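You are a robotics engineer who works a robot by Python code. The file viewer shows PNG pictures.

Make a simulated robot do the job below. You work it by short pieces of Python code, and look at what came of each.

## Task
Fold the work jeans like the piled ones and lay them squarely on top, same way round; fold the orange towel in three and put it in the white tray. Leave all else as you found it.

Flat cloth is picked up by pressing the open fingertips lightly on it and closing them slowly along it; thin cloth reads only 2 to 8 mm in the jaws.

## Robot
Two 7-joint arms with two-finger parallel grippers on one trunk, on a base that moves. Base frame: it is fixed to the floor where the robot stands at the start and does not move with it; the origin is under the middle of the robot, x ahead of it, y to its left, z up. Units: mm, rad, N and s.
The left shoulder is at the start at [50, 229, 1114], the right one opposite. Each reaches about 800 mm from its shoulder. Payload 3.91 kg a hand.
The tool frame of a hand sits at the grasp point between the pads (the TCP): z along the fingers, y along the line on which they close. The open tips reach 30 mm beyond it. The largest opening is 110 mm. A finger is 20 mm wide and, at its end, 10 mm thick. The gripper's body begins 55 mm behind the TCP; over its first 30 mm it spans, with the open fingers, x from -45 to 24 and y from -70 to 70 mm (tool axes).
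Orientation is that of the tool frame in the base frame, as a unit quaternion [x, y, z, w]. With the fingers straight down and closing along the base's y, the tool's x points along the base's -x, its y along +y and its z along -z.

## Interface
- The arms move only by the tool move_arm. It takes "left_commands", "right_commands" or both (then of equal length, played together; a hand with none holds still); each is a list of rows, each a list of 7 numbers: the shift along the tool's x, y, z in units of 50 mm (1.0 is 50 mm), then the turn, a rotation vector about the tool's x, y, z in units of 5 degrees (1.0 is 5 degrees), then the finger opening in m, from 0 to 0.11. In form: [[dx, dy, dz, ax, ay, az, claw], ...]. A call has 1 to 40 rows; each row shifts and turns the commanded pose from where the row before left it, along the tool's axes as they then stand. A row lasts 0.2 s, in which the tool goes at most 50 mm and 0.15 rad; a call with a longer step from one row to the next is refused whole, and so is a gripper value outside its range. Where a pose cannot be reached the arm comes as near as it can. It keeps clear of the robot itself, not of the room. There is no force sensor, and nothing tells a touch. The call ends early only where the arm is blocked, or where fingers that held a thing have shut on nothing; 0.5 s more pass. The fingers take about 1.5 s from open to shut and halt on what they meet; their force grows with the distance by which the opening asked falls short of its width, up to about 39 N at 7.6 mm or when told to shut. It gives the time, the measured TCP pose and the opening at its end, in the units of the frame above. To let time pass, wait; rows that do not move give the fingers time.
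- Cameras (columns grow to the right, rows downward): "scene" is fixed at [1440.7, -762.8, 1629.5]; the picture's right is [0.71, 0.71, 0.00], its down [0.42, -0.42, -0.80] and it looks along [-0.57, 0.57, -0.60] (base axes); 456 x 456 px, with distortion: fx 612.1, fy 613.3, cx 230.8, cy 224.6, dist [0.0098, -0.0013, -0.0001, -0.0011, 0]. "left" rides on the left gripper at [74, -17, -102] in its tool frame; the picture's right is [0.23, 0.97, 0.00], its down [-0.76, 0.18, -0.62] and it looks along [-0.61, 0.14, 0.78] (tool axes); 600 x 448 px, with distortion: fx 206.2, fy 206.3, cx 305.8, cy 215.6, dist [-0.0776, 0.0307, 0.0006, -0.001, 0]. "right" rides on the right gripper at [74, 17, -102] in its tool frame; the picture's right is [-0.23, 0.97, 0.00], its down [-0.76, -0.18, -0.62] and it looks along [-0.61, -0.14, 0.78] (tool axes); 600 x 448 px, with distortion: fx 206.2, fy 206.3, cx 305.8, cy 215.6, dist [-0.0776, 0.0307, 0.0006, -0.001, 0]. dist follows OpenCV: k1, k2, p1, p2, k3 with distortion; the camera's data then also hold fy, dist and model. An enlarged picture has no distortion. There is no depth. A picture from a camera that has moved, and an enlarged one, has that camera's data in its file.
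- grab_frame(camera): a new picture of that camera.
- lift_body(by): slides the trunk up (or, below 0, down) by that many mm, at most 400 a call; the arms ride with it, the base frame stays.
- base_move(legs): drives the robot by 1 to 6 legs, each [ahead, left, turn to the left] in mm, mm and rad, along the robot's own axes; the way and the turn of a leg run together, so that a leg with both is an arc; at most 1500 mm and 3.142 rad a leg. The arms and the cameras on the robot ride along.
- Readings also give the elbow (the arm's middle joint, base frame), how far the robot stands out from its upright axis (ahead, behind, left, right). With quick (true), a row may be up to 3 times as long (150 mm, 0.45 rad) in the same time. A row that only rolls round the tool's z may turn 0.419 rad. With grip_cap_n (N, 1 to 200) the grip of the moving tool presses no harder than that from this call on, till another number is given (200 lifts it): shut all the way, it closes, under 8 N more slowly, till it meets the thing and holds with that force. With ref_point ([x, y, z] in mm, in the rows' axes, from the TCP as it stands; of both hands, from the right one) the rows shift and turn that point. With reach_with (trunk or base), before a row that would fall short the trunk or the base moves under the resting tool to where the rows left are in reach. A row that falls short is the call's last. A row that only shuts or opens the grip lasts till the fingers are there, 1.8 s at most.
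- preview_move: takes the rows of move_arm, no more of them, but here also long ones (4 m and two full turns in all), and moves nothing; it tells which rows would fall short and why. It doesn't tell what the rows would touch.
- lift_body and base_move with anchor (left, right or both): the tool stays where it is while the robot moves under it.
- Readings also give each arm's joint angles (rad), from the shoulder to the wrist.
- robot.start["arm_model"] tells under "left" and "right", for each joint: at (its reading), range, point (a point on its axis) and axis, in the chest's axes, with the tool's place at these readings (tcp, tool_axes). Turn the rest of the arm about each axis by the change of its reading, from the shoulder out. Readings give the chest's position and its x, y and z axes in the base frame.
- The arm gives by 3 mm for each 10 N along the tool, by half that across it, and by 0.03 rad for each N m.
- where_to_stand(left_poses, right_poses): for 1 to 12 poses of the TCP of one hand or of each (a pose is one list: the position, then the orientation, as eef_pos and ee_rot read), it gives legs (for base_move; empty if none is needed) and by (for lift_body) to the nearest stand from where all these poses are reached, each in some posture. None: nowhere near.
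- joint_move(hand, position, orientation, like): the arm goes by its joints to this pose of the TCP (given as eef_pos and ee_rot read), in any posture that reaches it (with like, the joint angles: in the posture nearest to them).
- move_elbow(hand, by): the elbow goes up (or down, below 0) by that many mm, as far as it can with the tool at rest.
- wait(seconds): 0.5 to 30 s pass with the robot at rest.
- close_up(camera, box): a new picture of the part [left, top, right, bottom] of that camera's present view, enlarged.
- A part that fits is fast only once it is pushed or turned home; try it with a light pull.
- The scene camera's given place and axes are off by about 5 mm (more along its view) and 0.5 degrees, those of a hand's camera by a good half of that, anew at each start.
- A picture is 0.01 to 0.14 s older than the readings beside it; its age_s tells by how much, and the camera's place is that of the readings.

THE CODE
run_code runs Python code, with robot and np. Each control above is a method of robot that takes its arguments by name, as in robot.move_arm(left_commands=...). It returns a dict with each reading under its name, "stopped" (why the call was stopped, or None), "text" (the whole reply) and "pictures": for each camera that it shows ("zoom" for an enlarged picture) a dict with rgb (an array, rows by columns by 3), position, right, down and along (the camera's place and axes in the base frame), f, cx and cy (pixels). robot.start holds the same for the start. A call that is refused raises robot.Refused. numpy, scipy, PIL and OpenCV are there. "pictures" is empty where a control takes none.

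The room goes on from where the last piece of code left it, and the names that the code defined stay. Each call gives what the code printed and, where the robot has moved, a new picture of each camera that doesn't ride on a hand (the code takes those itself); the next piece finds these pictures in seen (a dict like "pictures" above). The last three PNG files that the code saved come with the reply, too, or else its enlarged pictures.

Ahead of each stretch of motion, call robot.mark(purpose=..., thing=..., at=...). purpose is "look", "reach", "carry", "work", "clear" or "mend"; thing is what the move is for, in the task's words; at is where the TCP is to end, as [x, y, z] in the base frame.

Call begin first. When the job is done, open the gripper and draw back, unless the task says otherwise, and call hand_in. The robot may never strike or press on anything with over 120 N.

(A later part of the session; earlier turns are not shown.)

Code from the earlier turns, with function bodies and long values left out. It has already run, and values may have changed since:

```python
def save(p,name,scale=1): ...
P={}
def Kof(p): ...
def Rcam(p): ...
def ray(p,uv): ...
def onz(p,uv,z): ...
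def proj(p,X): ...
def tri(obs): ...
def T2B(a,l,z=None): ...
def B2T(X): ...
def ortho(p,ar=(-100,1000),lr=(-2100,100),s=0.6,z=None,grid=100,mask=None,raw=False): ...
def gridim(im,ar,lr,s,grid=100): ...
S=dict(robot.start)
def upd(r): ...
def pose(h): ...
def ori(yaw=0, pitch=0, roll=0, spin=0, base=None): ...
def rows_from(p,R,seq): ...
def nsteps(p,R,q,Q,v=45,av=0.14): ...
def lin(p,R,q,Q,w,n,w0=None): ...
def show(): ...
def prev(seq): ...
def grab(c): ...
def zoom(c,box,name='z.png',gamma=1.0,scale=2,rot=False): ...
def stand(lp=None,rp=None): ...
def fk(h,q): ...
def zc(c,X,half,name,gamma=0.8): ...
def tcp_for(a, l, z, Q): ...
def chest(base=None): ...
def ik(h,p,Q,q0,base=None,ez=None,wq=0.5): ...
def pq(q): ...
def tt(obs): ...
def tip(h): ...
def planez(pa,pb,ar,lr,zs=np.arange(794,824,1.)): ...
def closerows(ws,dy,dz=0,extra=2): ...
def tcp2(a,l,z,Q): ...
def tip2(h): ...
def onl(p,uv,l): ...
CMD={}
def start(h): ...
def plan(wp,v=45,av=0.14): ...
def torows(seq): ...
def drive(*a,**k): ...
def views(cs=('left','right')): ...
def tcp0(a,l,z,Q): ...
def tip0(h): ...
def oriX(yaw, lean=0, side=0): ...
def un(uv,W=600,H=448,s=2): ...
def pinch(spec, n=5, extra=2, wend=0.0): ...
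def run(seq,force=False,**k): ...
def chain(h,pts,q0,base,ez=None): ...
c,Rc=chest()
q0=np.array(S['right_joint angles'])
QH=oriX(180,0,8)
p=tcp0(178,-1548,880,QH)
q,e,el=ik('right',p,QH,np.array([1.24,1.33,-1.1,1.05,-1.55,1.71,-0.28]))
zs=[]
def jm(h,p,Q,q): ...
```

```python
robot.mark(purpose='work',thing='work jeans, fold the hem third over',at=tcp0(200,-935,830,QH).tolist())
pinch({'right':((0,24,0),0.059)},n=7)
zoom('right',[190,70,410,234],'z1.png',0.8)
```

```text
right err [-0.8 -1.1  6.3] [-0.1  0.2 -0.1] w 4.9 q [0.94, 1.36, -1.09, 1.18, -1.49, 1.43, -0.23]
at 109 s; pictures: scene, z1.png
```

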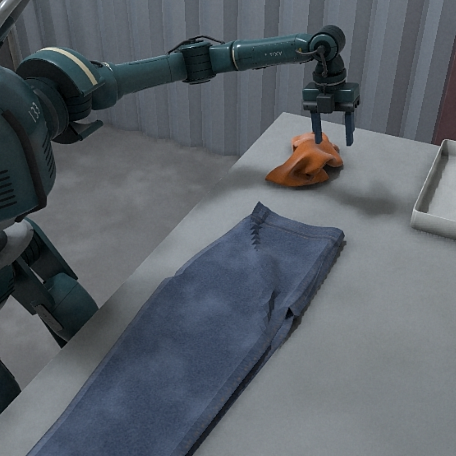

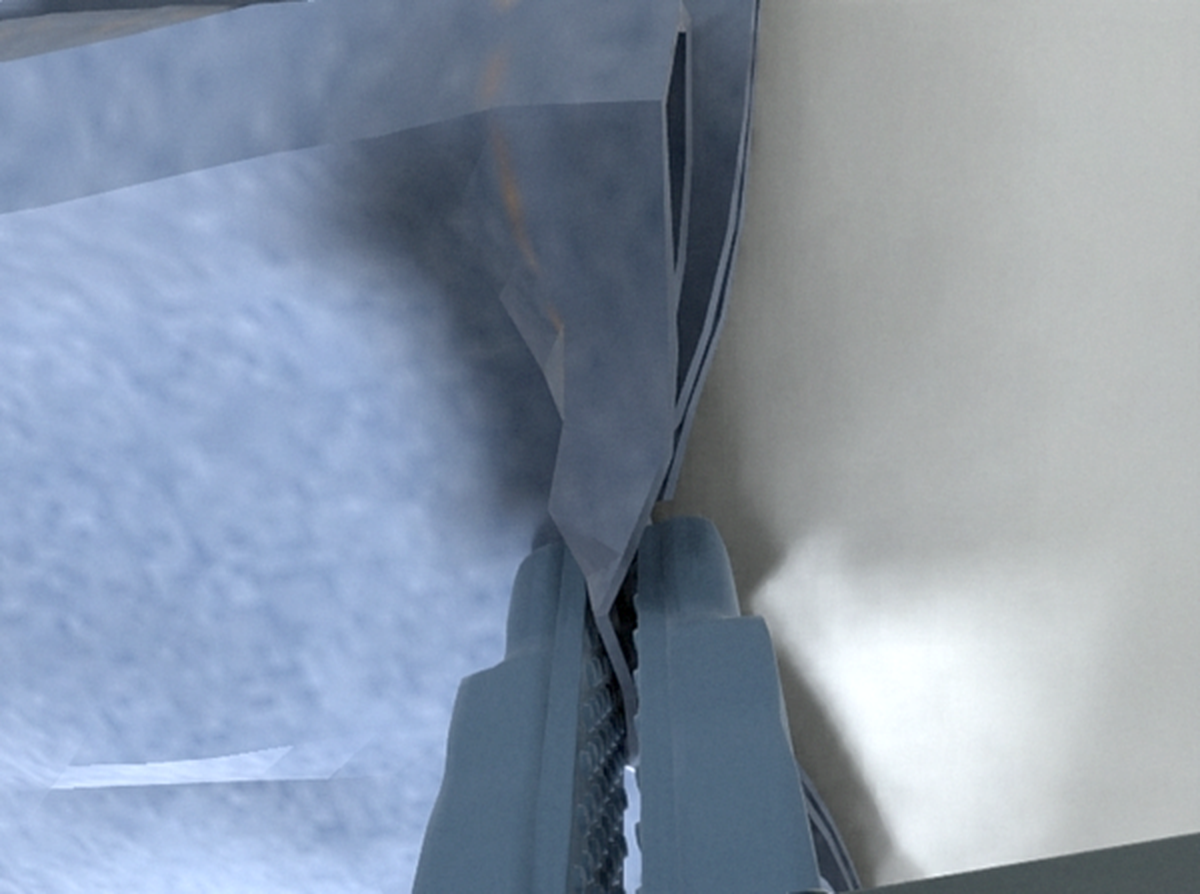

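```python
Qa=oriX(180,0,0);Qb=oriX(180,8,-15)
run(plan({'right':[(tcp0(179,-1500,860,QH),QH,0,25),(tcp0(180,-1430,960,Qa),Qa,0),(tcp0(182,-1330,1015,Qb),Qb,0)]},v=40))
views(['right']);zoom('scene',[0,200,256,456],'z1.png',0.8)
```

```text
right err [-0.8  0.6 -0.2] [ 0.  -0.  -0.2] w 4.9 q [1.47, 1.24, -1.08, 2.0, -1.74, 2.01, 0.63]
at 114 s; pictures: scene, right.png, z1.png
```

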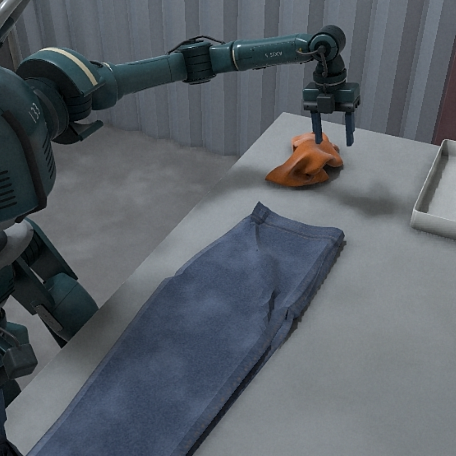

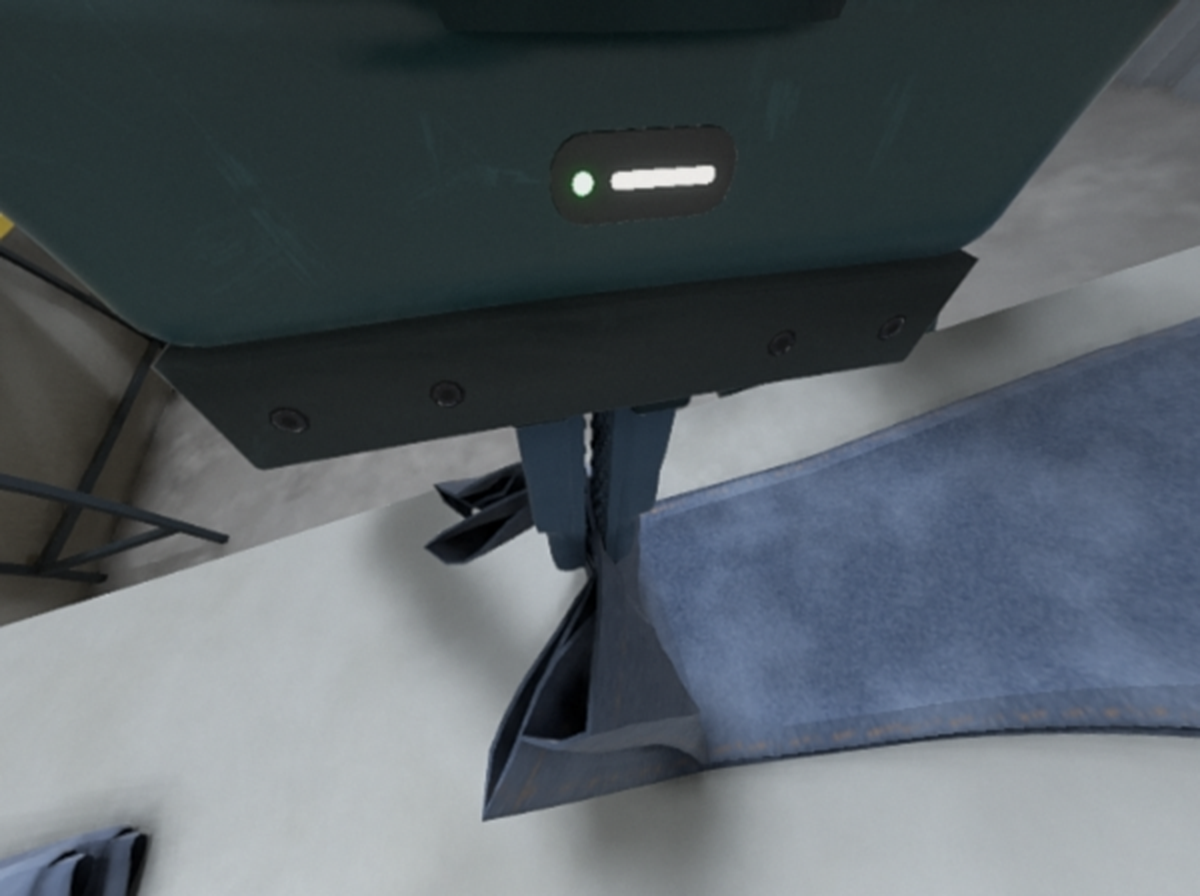

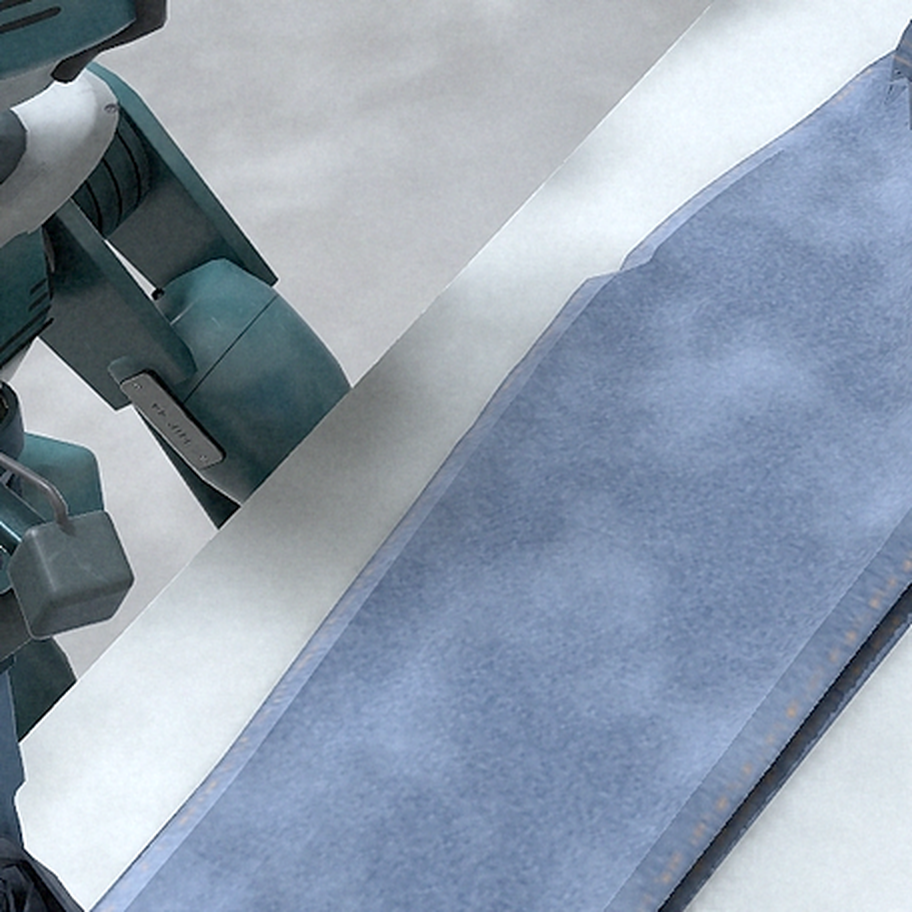

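```python
Qc=oriX(180,12,-22);Qd=oriX(180,8,-32);Qe=oriX(180,0,-38)
seq=plan({'right':[(tcp0(183,-1220,1015,Qc),Qc,0),(tcp0(184,-1060,950,Qd),Qd,0),(tcp0(185,-985,875,Qe),Qe,0,30),(tcp0(185,-962,835,Qe),Qe,0,20)]},v=40)
run(seq)
views(['right']);zoom('scene',[0,156,300,456],'z1.png',0.8)
ortho(grab('scene'),ar=(0,450),lr=(-1250,-400),s=1.5,z=812).save('o0.png')
```

```text
right err [-2.5  0.4 -0.8] [-0.1  0.1 -0.3] w 4.9 q [1.69, -0.2, -2.08, 1.31, -1.4, 1.75, 1.42]
at 118 s; pictures: scene, right.png, z1.png, o0.png
```

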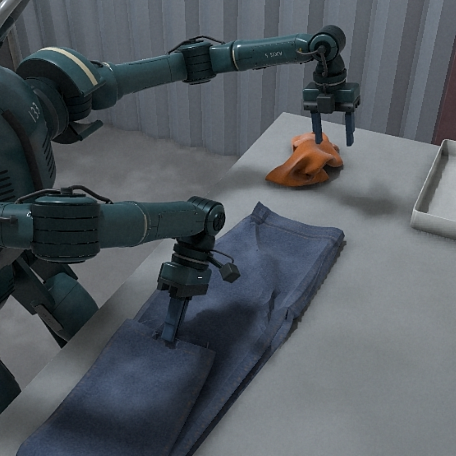

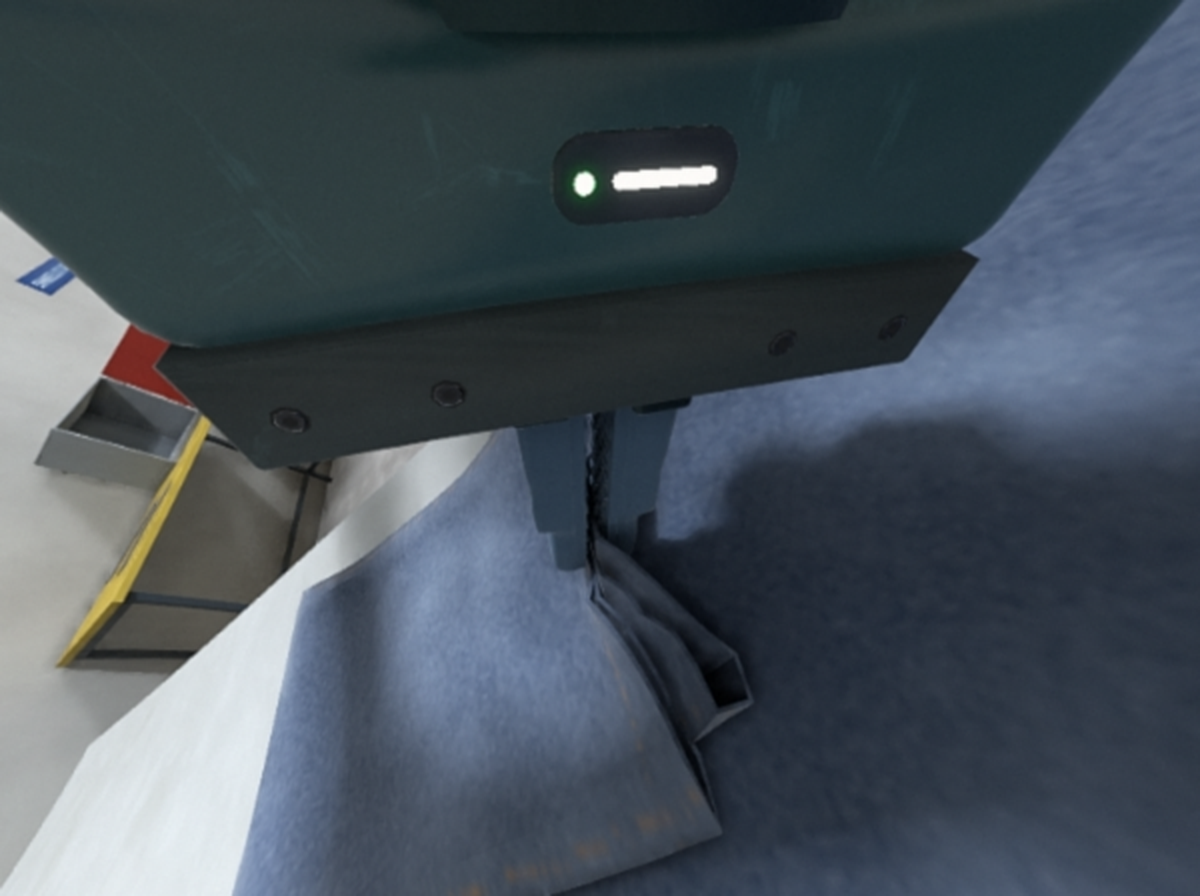

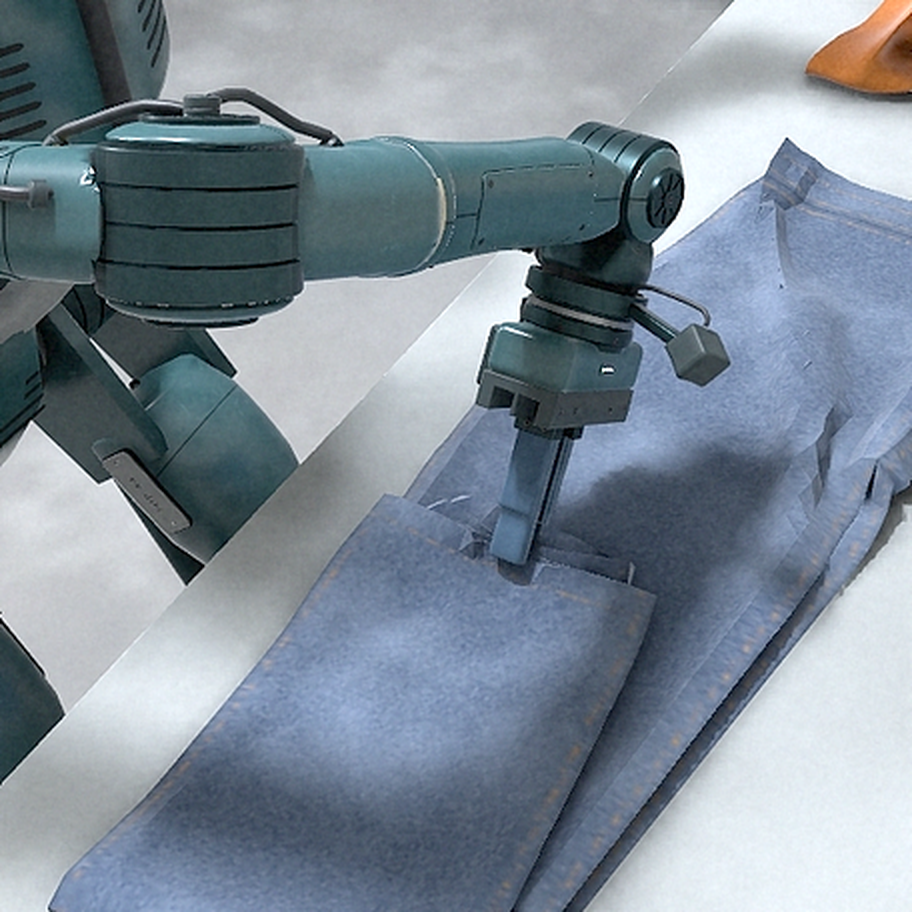

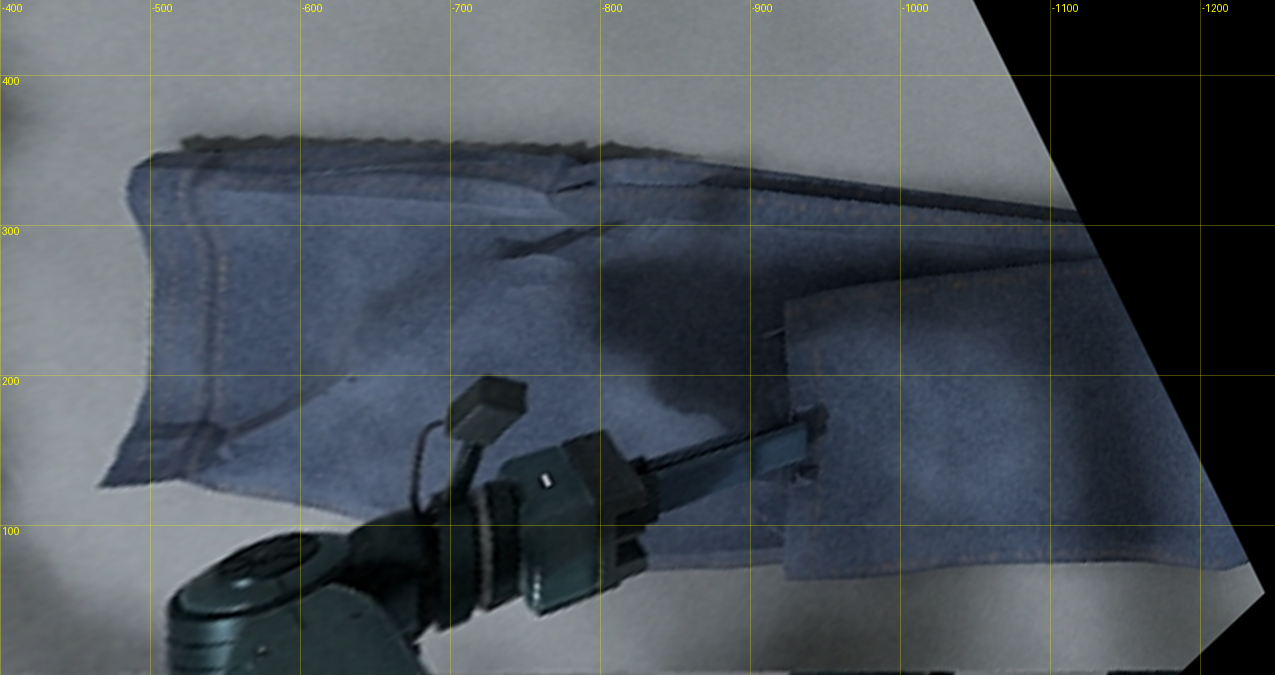

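```python
run(plan({'right':[(tcp0(191,-939,830,Qe),Qe,0,12)]}))
robot.mark(purpose='clear',thing='work jeans',at=tcp0(200,-1250,1000,Qa).tolist())
Qf=oriX(180,15,-10);Qg=oriX(180,20,0)
run(plan({'right':[(tcp0(191,-931,836,Qe),Qe,0.03,3.5),(tcp0(191,-915,880,Qe),Qe,0.035,25),(tcp0(215,-1010,965,Qf),Qf,0.06),(tcp0(230,-1250,1010,Qg),Qg,0.06)]},v=45))
P['right']=grab('right');save(P['right'],'right.png',2)
ortho(P['right'],ar=(0,450),lr=(-1500,-800),s=1.8,z=815).save('o1.png')
ortho(grab('scene'),ar=(0,450),lr=(-1250,-400),s=1.5,z=812).save('o0.png')
```

```text
right err [-3.6  0.3 -0.3] [-0.2  0.1 -0.3] w 4.9 q [1.65, -0.28, -2.09, 1.18, -1.4, 1.77, 1.38]
right err [-1.4  0.9 -0.6] [ 0.2 -0.2 -0.4] w 60.0 q [2.09, 1.21, -1.83, 2.02, -1.56, 1.45, 0.8]
at 122 s; pictures: scene, right.png, o1.png, o0.png
```

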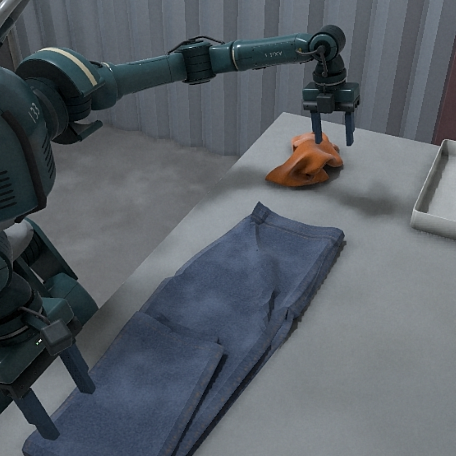

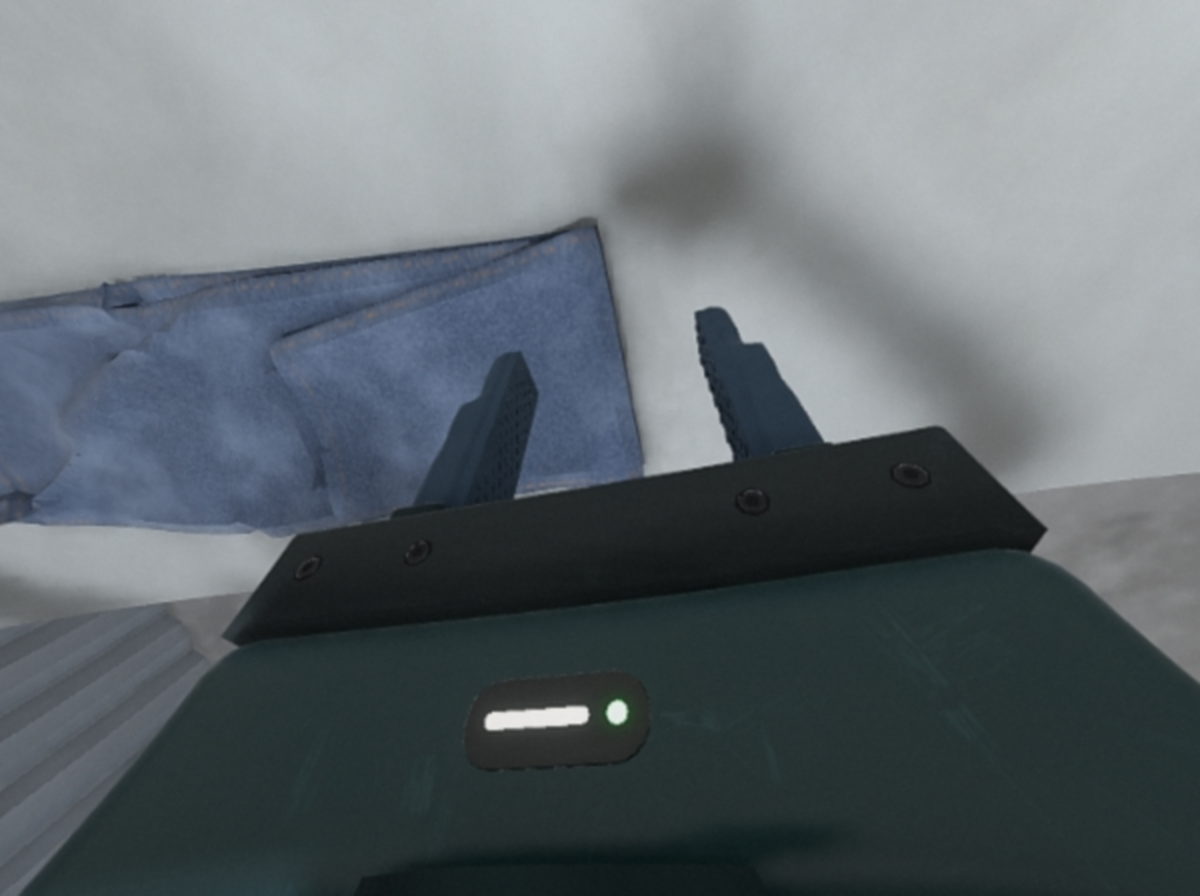

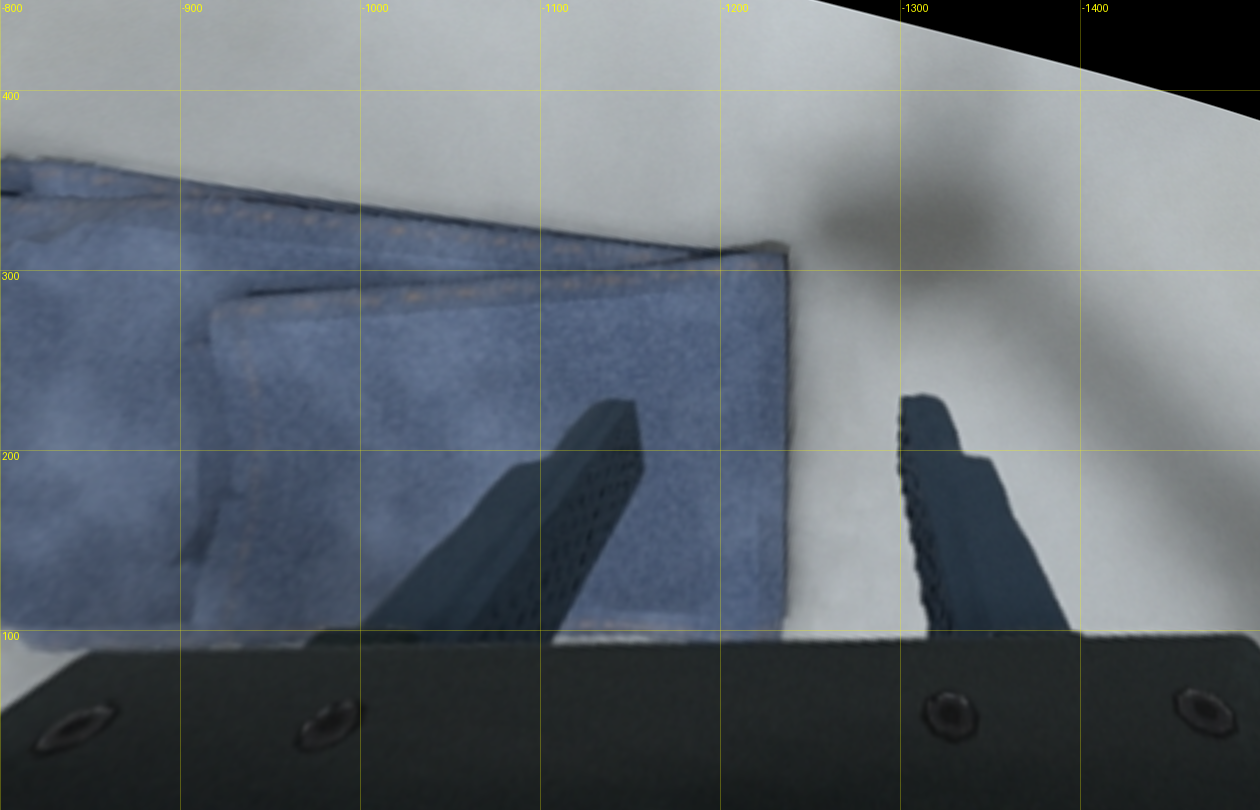

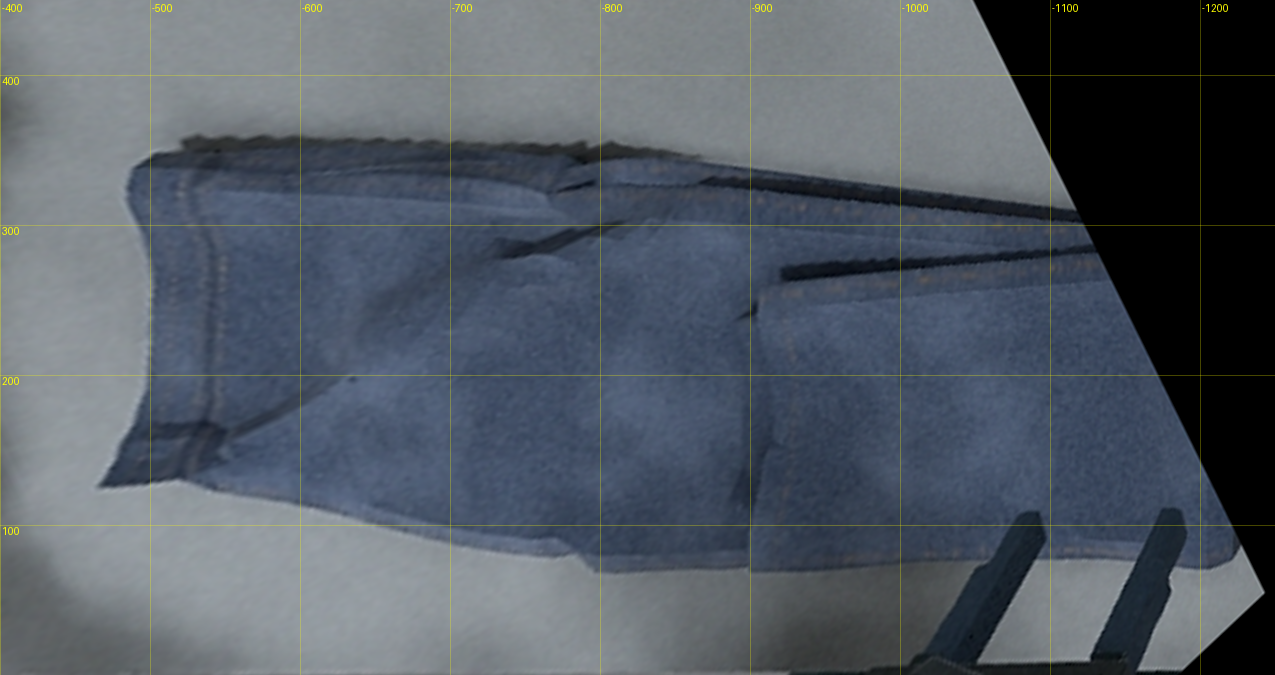

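```python
def QW(side,lean=10): return oriX(-180,lean,side)
WP=[(262,-527,885,QW(-7)),(262,-527,800,QW(-7)),(262,-565,860,QW(-7)),(262,-650,970,QW(0)),(262,-780,1020,QW(10,14)),(262,-900,1020,QW(18,16)),(262,-1080,965,QW(25,14)),(262,-1180,885,QW(28)),(262,-1212,850,QW(28))]
chain('left',WP,np.array(S['left_joint angles']),(-195,-1165,0,1114))
```

```text
left (262, -527, 885) [1.2, 1.26, -1.03, 0.86, -1.59, 1.53, -0.43] 0.0 [ -39.2 -645.5 1083.5]
left (262, -527, 800) [1.02, 1.21, -1.04, 0.78, -1.52, 1.34, -0.49] 0.0 [ -32.6 -652.2 1056.3]
left (262, -565, 860) [1.07, 1.33, -1.02, 1.08, -1.54, 1.43, -0.28] 0.0 [ -59.5 -639.5 1078.8]
left (262, -650, 970) [1.25, 1.36, -0.95, 1.51, -1.68, 1.7, 0.11] 0.0 [ -63.7 -636.6 1099.3]
left (262, -780, 1020) [1.39, 1.17, -0.96, 1.89, -1.81, 1.92, 0.57] 0.0 [ -10.1 -656.5 1100.7]
left (262, -900, 1020) [1.63, 0.87, -1.28, 2.0, -1.81, 2.0, 0.96] 0.0 [  68.  -710.7 1132.7]
left (262, -1080, 965) [1.67, 0.26, -1.55, 1.73, -1.78, 2.0, 1.34] 0.0 [ 157.7 -874.1 1145.7]
left (262, -1180, 885) [1.54, -0.11, -1.66, 1.32, -1.84, 1.93, 1.35] 0.0 [ 160.9 -988.8 1102.4]
left (262, -1212, 850) [1.48, -0.23, -1.7, 1.16, -1.88, 1.88, 1.32] 0.0 [  151.  -1024.9  1083.3]
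at 122 s; pictures: none, as the robot has not moved
```

```python
robot.mark(purpose='reach',thing='work jeans, waistband',at=tcp0(262,-527,802,QW(-7)).tolist())
drive(-197,-1165);show()
QRp=oriX(180,20,0)
run(plan({'left':[(tcp0(262,-527,885,QW(-7)),QW(-7),0.059)],'right':[(tcp0(250,-1600,1010,QRp),QRp,0.08)]}))
ZLa=zoom('left',[130,0,470,254],'z1.png',0.8)
ortho(ZLa,ar=(120,400),lr=(-680,-430),s=3.5,z=806,grid=50).save('o2.png')
PRp=grab('right');save(PRp,'right.png',2)
```

```text
left T [ 308.7 -627.1  990.1] w 60.0 zaxis [0.18, -0.0, -0.98] q [1.361, 1.183, -1.038, 1.201, -1.766, 1.677, 1.536] elbow [ -13.1 -656.3 1098.1]
right T [  250.6 -1477.   1037.4] w 60.0 zaxis [0.34, 0.0, -0.94] q [2.089, 1.211, -1.833, 2.023, -1.56, 1.452, 0.799] elbow [  -34.4 -1677.2  1174. ]
base T [ -201.6 -1162.7  1115.3] head -0.1 out [550.0, 300.0, 640.0, 580.0] t 124.8 stopped None
left err [-0.7 -0.   0.6] [ 0.1 -0.2  0.1] w 60.0 q [1.2, 1.26, -1.03, 0.86, -1.6, 1.53, -0.43]
right err [0.1 1.1 0.6] [-0.1 -0.3 -0.1] w 80.0 q [2.07, 1.45, -1.78, 1.87, -1.57, 1.51, 0.41]
at 128 s; pictures: scene, z1.png, o2.png, right.png
```

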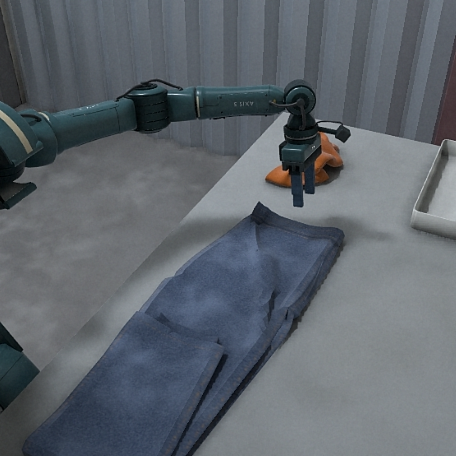

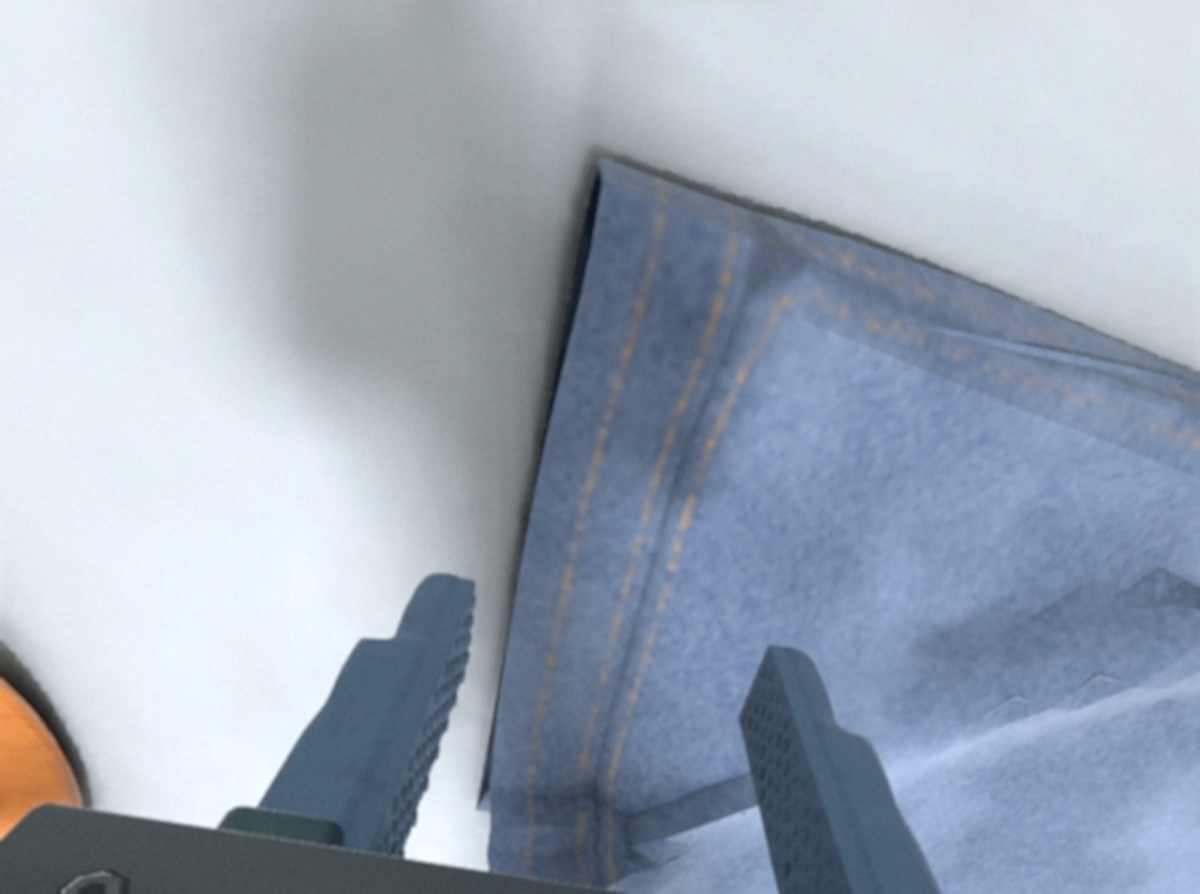

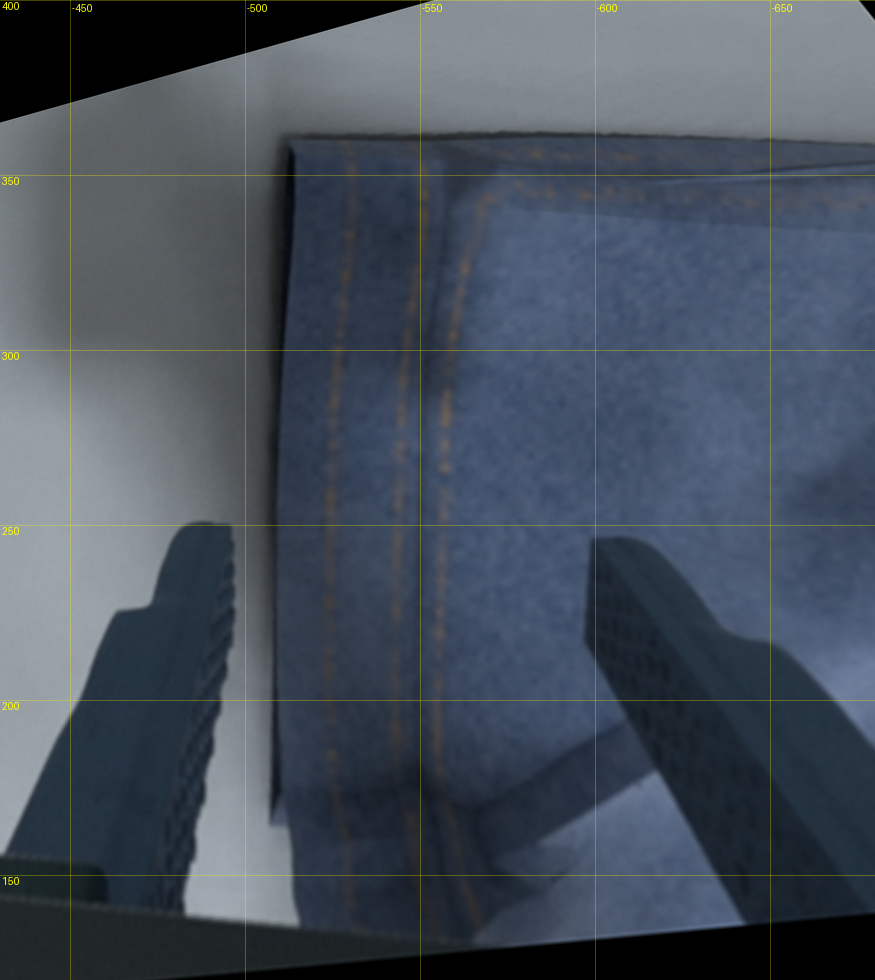

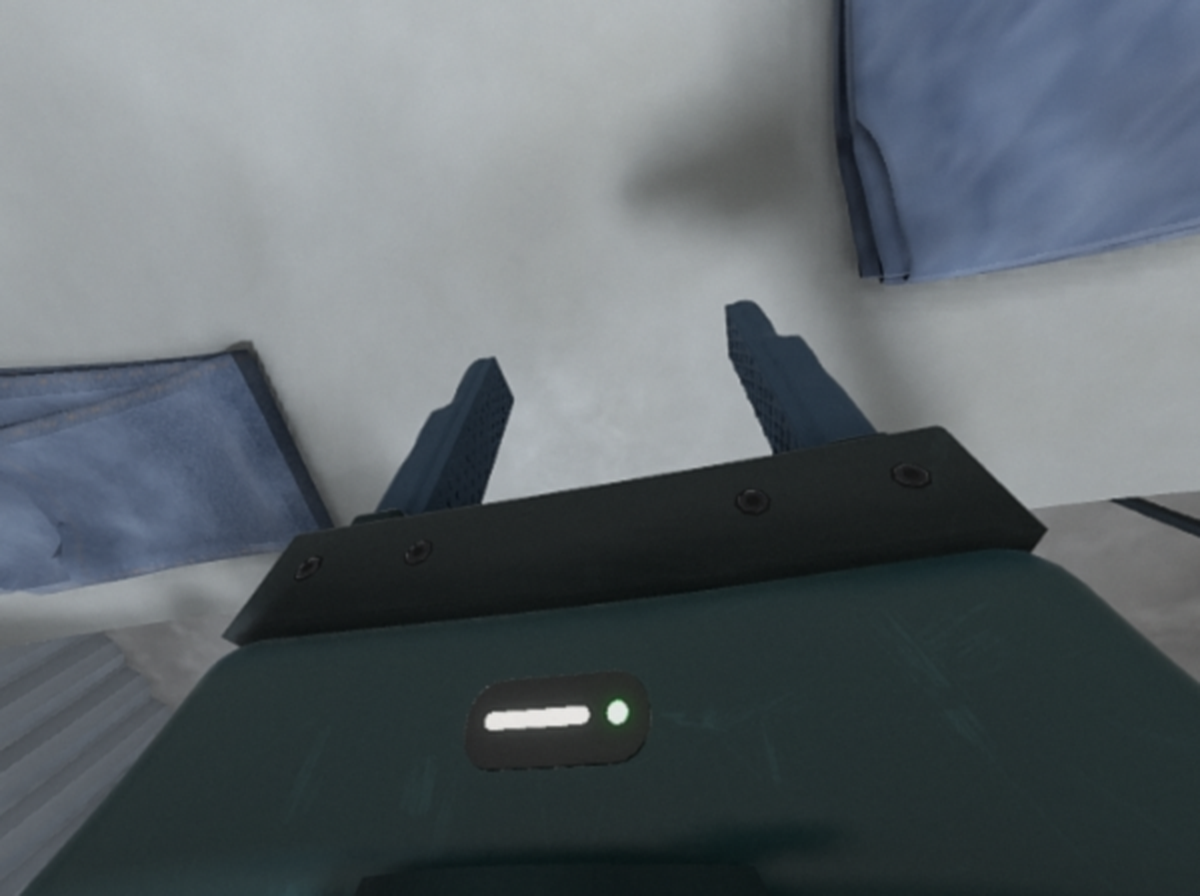

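```python
run(plan({'left':[(tcp0(255,-529,832,QW(-7)),QW(-7),0.06,30),(tcp0(255,-529,801.5,QW(-7)),QW(-7),0.06,12)]}))
zoom('left',[190,70,410,234],'z1.png',0.8)
robot.mark(purpose='work',thing='work jeans, fold the waist third over',at=tcp0(255,-1212,850,QW(28)).tolist())
pinch({'left':((0,-24,0),0.06)},n=7)
zoom('left',[190,70,410,234],'z2.png',0.8)
```

```text
left err [-1.6 -0.5  3.1] [ 0.2 -0.2  0.1] w 59.7 q [1.0, 1.25, -1.05, 0.85, -1.5, 1.33, -0.47]
left err [-1.7  0.7  4.3] [-0.1  0.  -0.2] w 5.5 q [0.96, 1.3, -1.05, 0.99, -1.48, 1.3, -0.36]
at 131 s; pictures: scene, z1.png, z2.png
```

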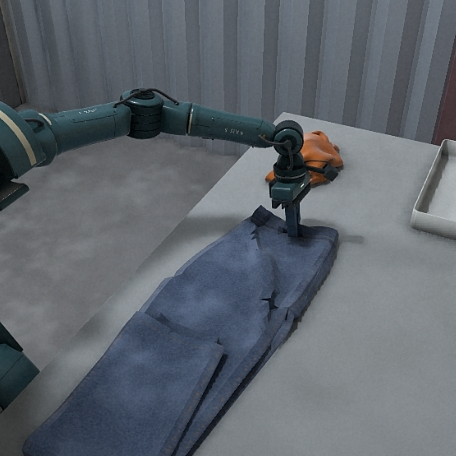

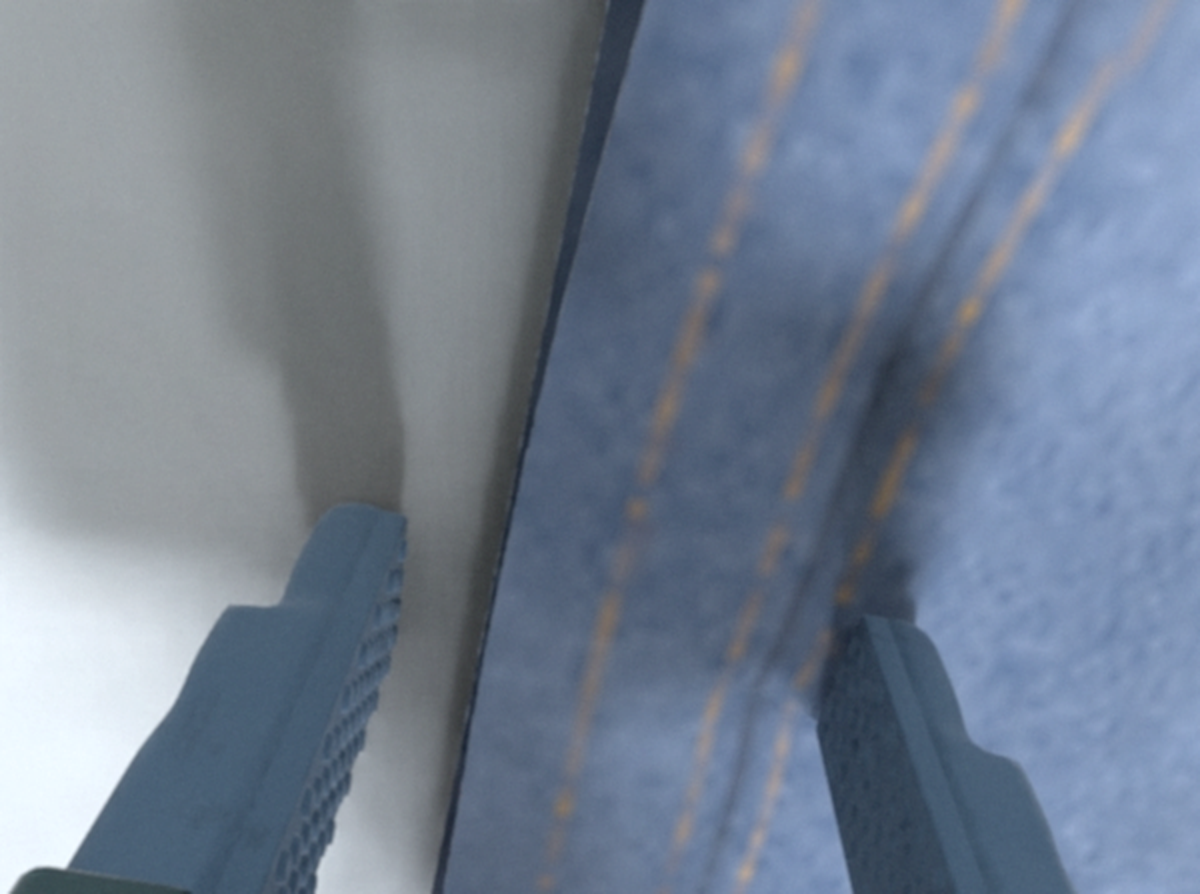

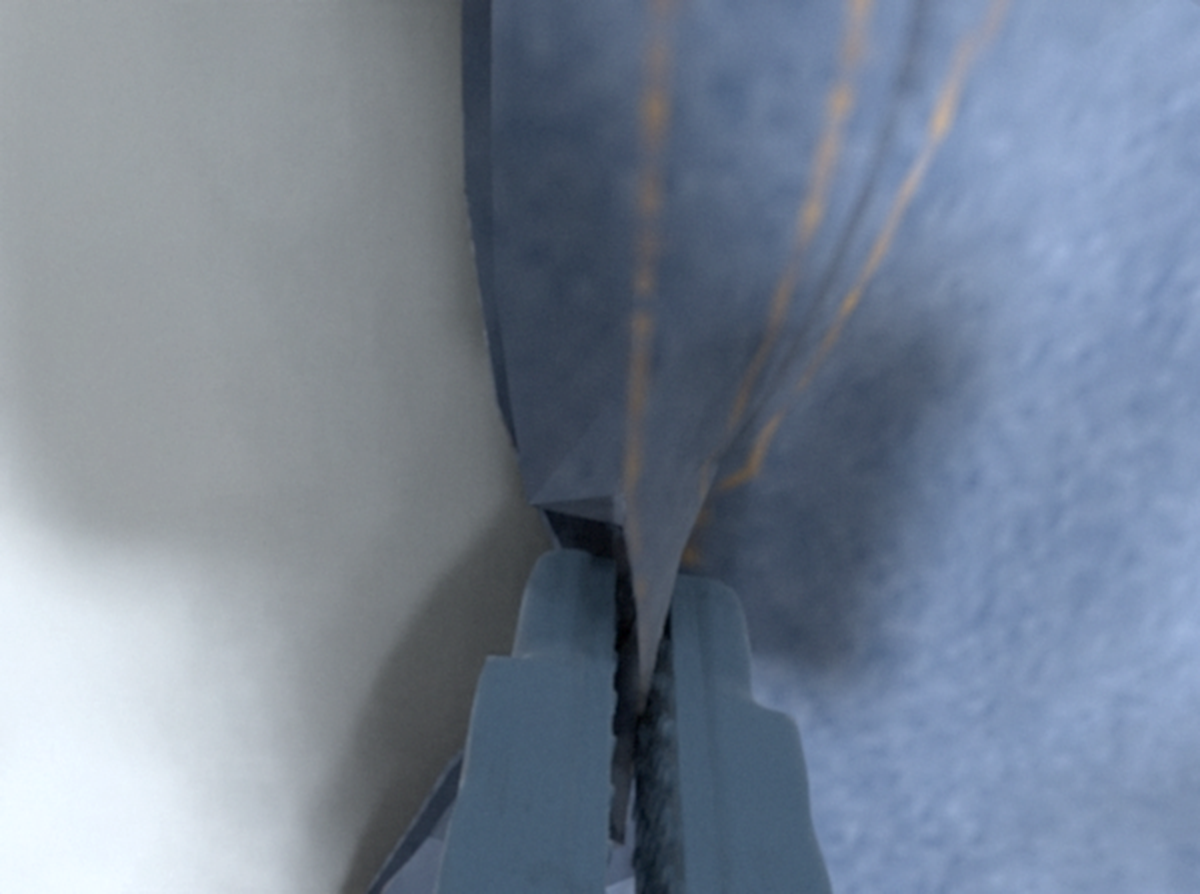

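```python
run(plan({'left':[(tcp0(255,-568,860,QW(-7)),QW(-7),0,25),(tcp0(255,-650,970,QW(0)),QW(0),0),(tcp0(255,-760,1015,QW(10,14)),QW(10,14),0)]},v=40))
views(['left']);zoom('scene',[120,100,400,380],'z1.png',0.8,scale=2.5)
```

```text
left err [-1.5 -0.3  1.6] [0.1 0.1 0. ] w 5.2 q [1.38, 1.24, -0.98, 1.89, -1.79, 1.88, 0.52]
at 135 s; pictures: scene, left.png, z1.png
```

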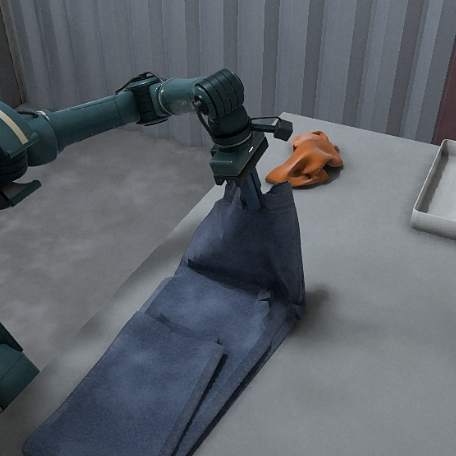

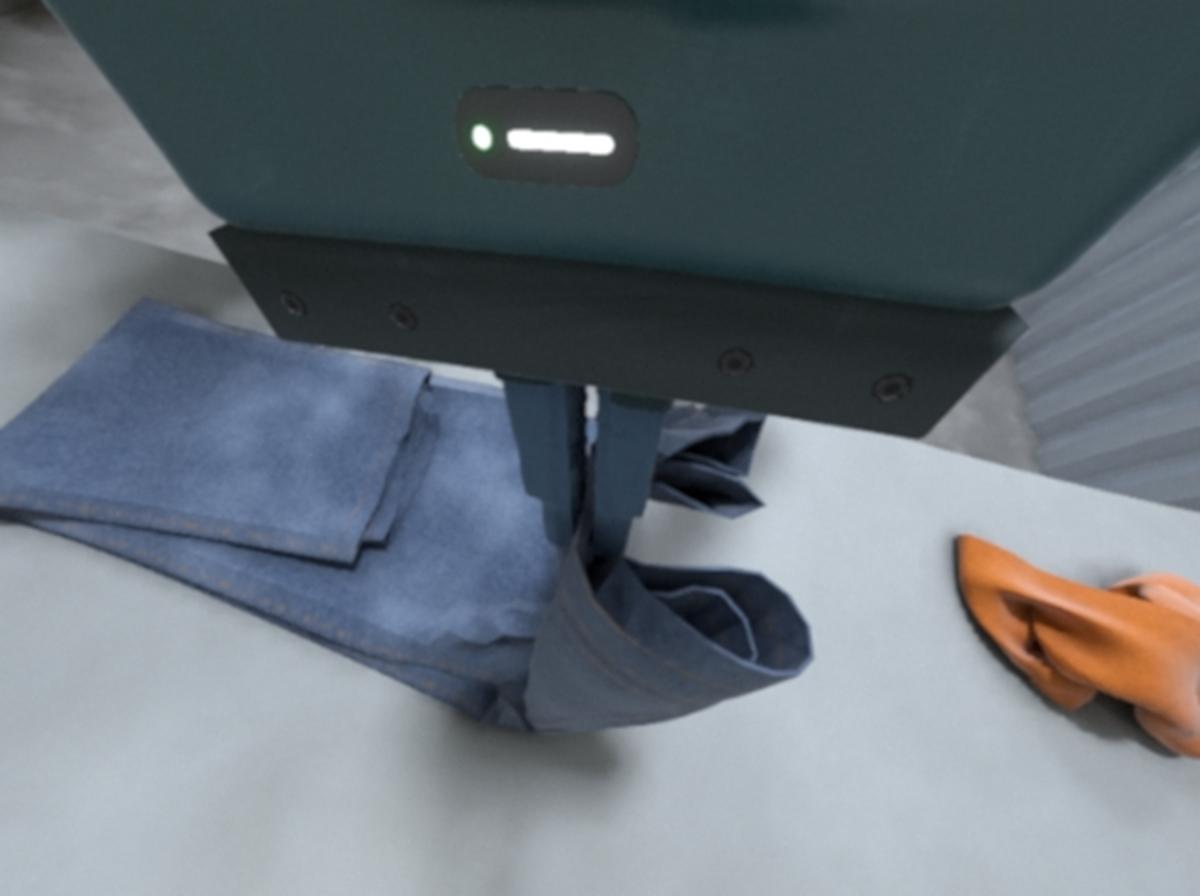

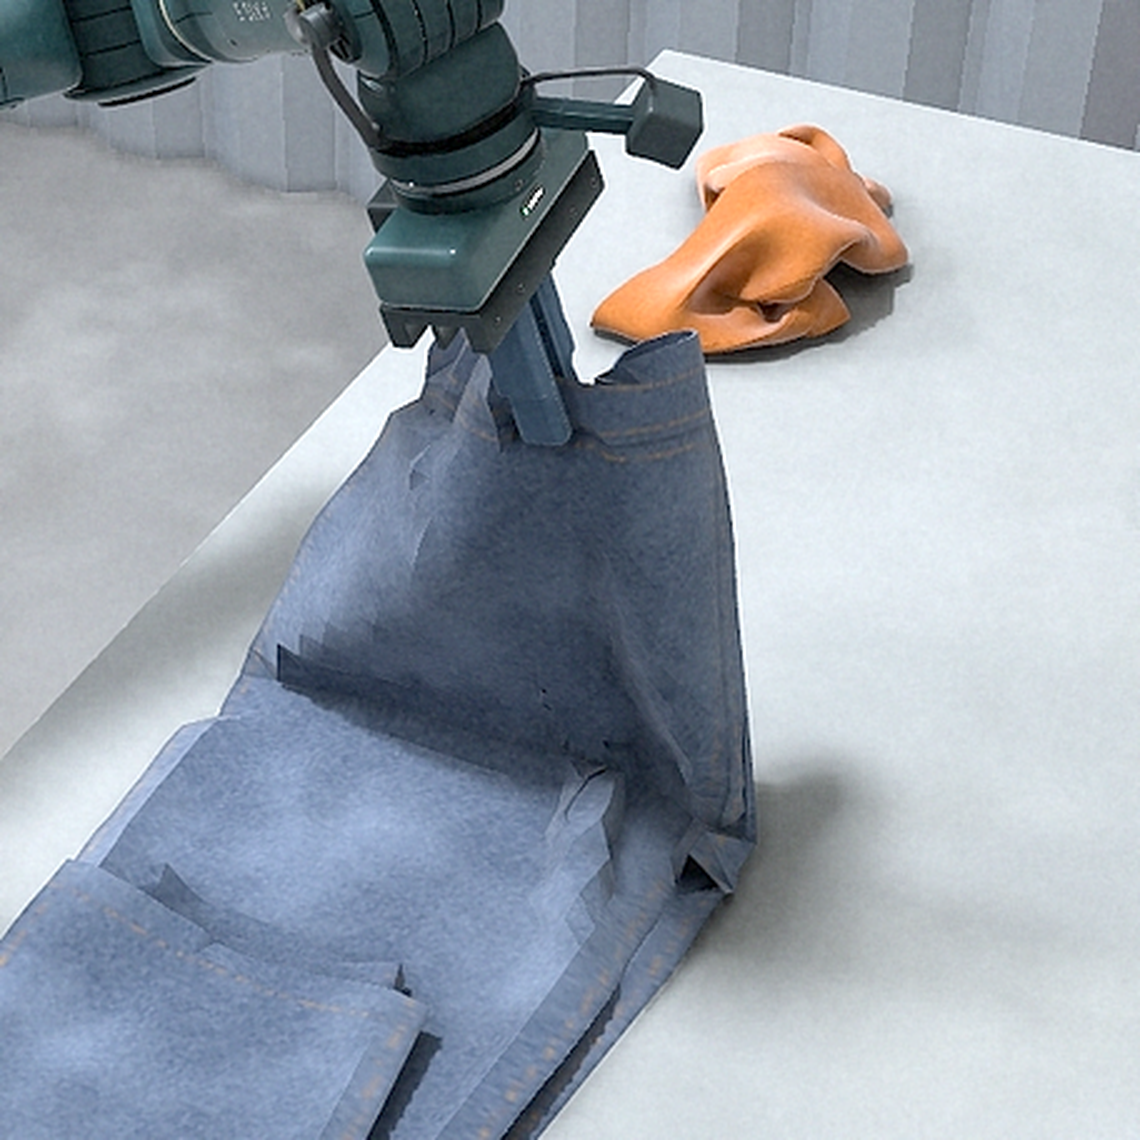

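```python
seq=plan({'left':[(tcp0(254,-900,1030,QW(18,16)),QW(18,16),0),(tcp0(252,-1070,975,QW(25,14)),QW(25,14),0),(tcp0(251,-1165,895,QW(30)),QW(30),0,30),(tcp0(250,-1197,850,QW(32)),QW(32),0,20)]},v=40)
run(seq)
views(['left']);zoom('scene',[0,156,300,456],'z1.png',0.8)
PRq=grab('right');ortho(PRq,ar=(0,450),lr=(-1400,-750),s=1.8,z=830).save('o1.png')
```

```text
left err [-0.9 -0.6  0.3] [ 0.2  0.1 -0.2] w 5.5 q [1.66, -0.27, -1.97, 1.21, -1.59, 1.74, 1.4]
at 140 s; pictures: scene, left.png, z1.png, o1.png
```

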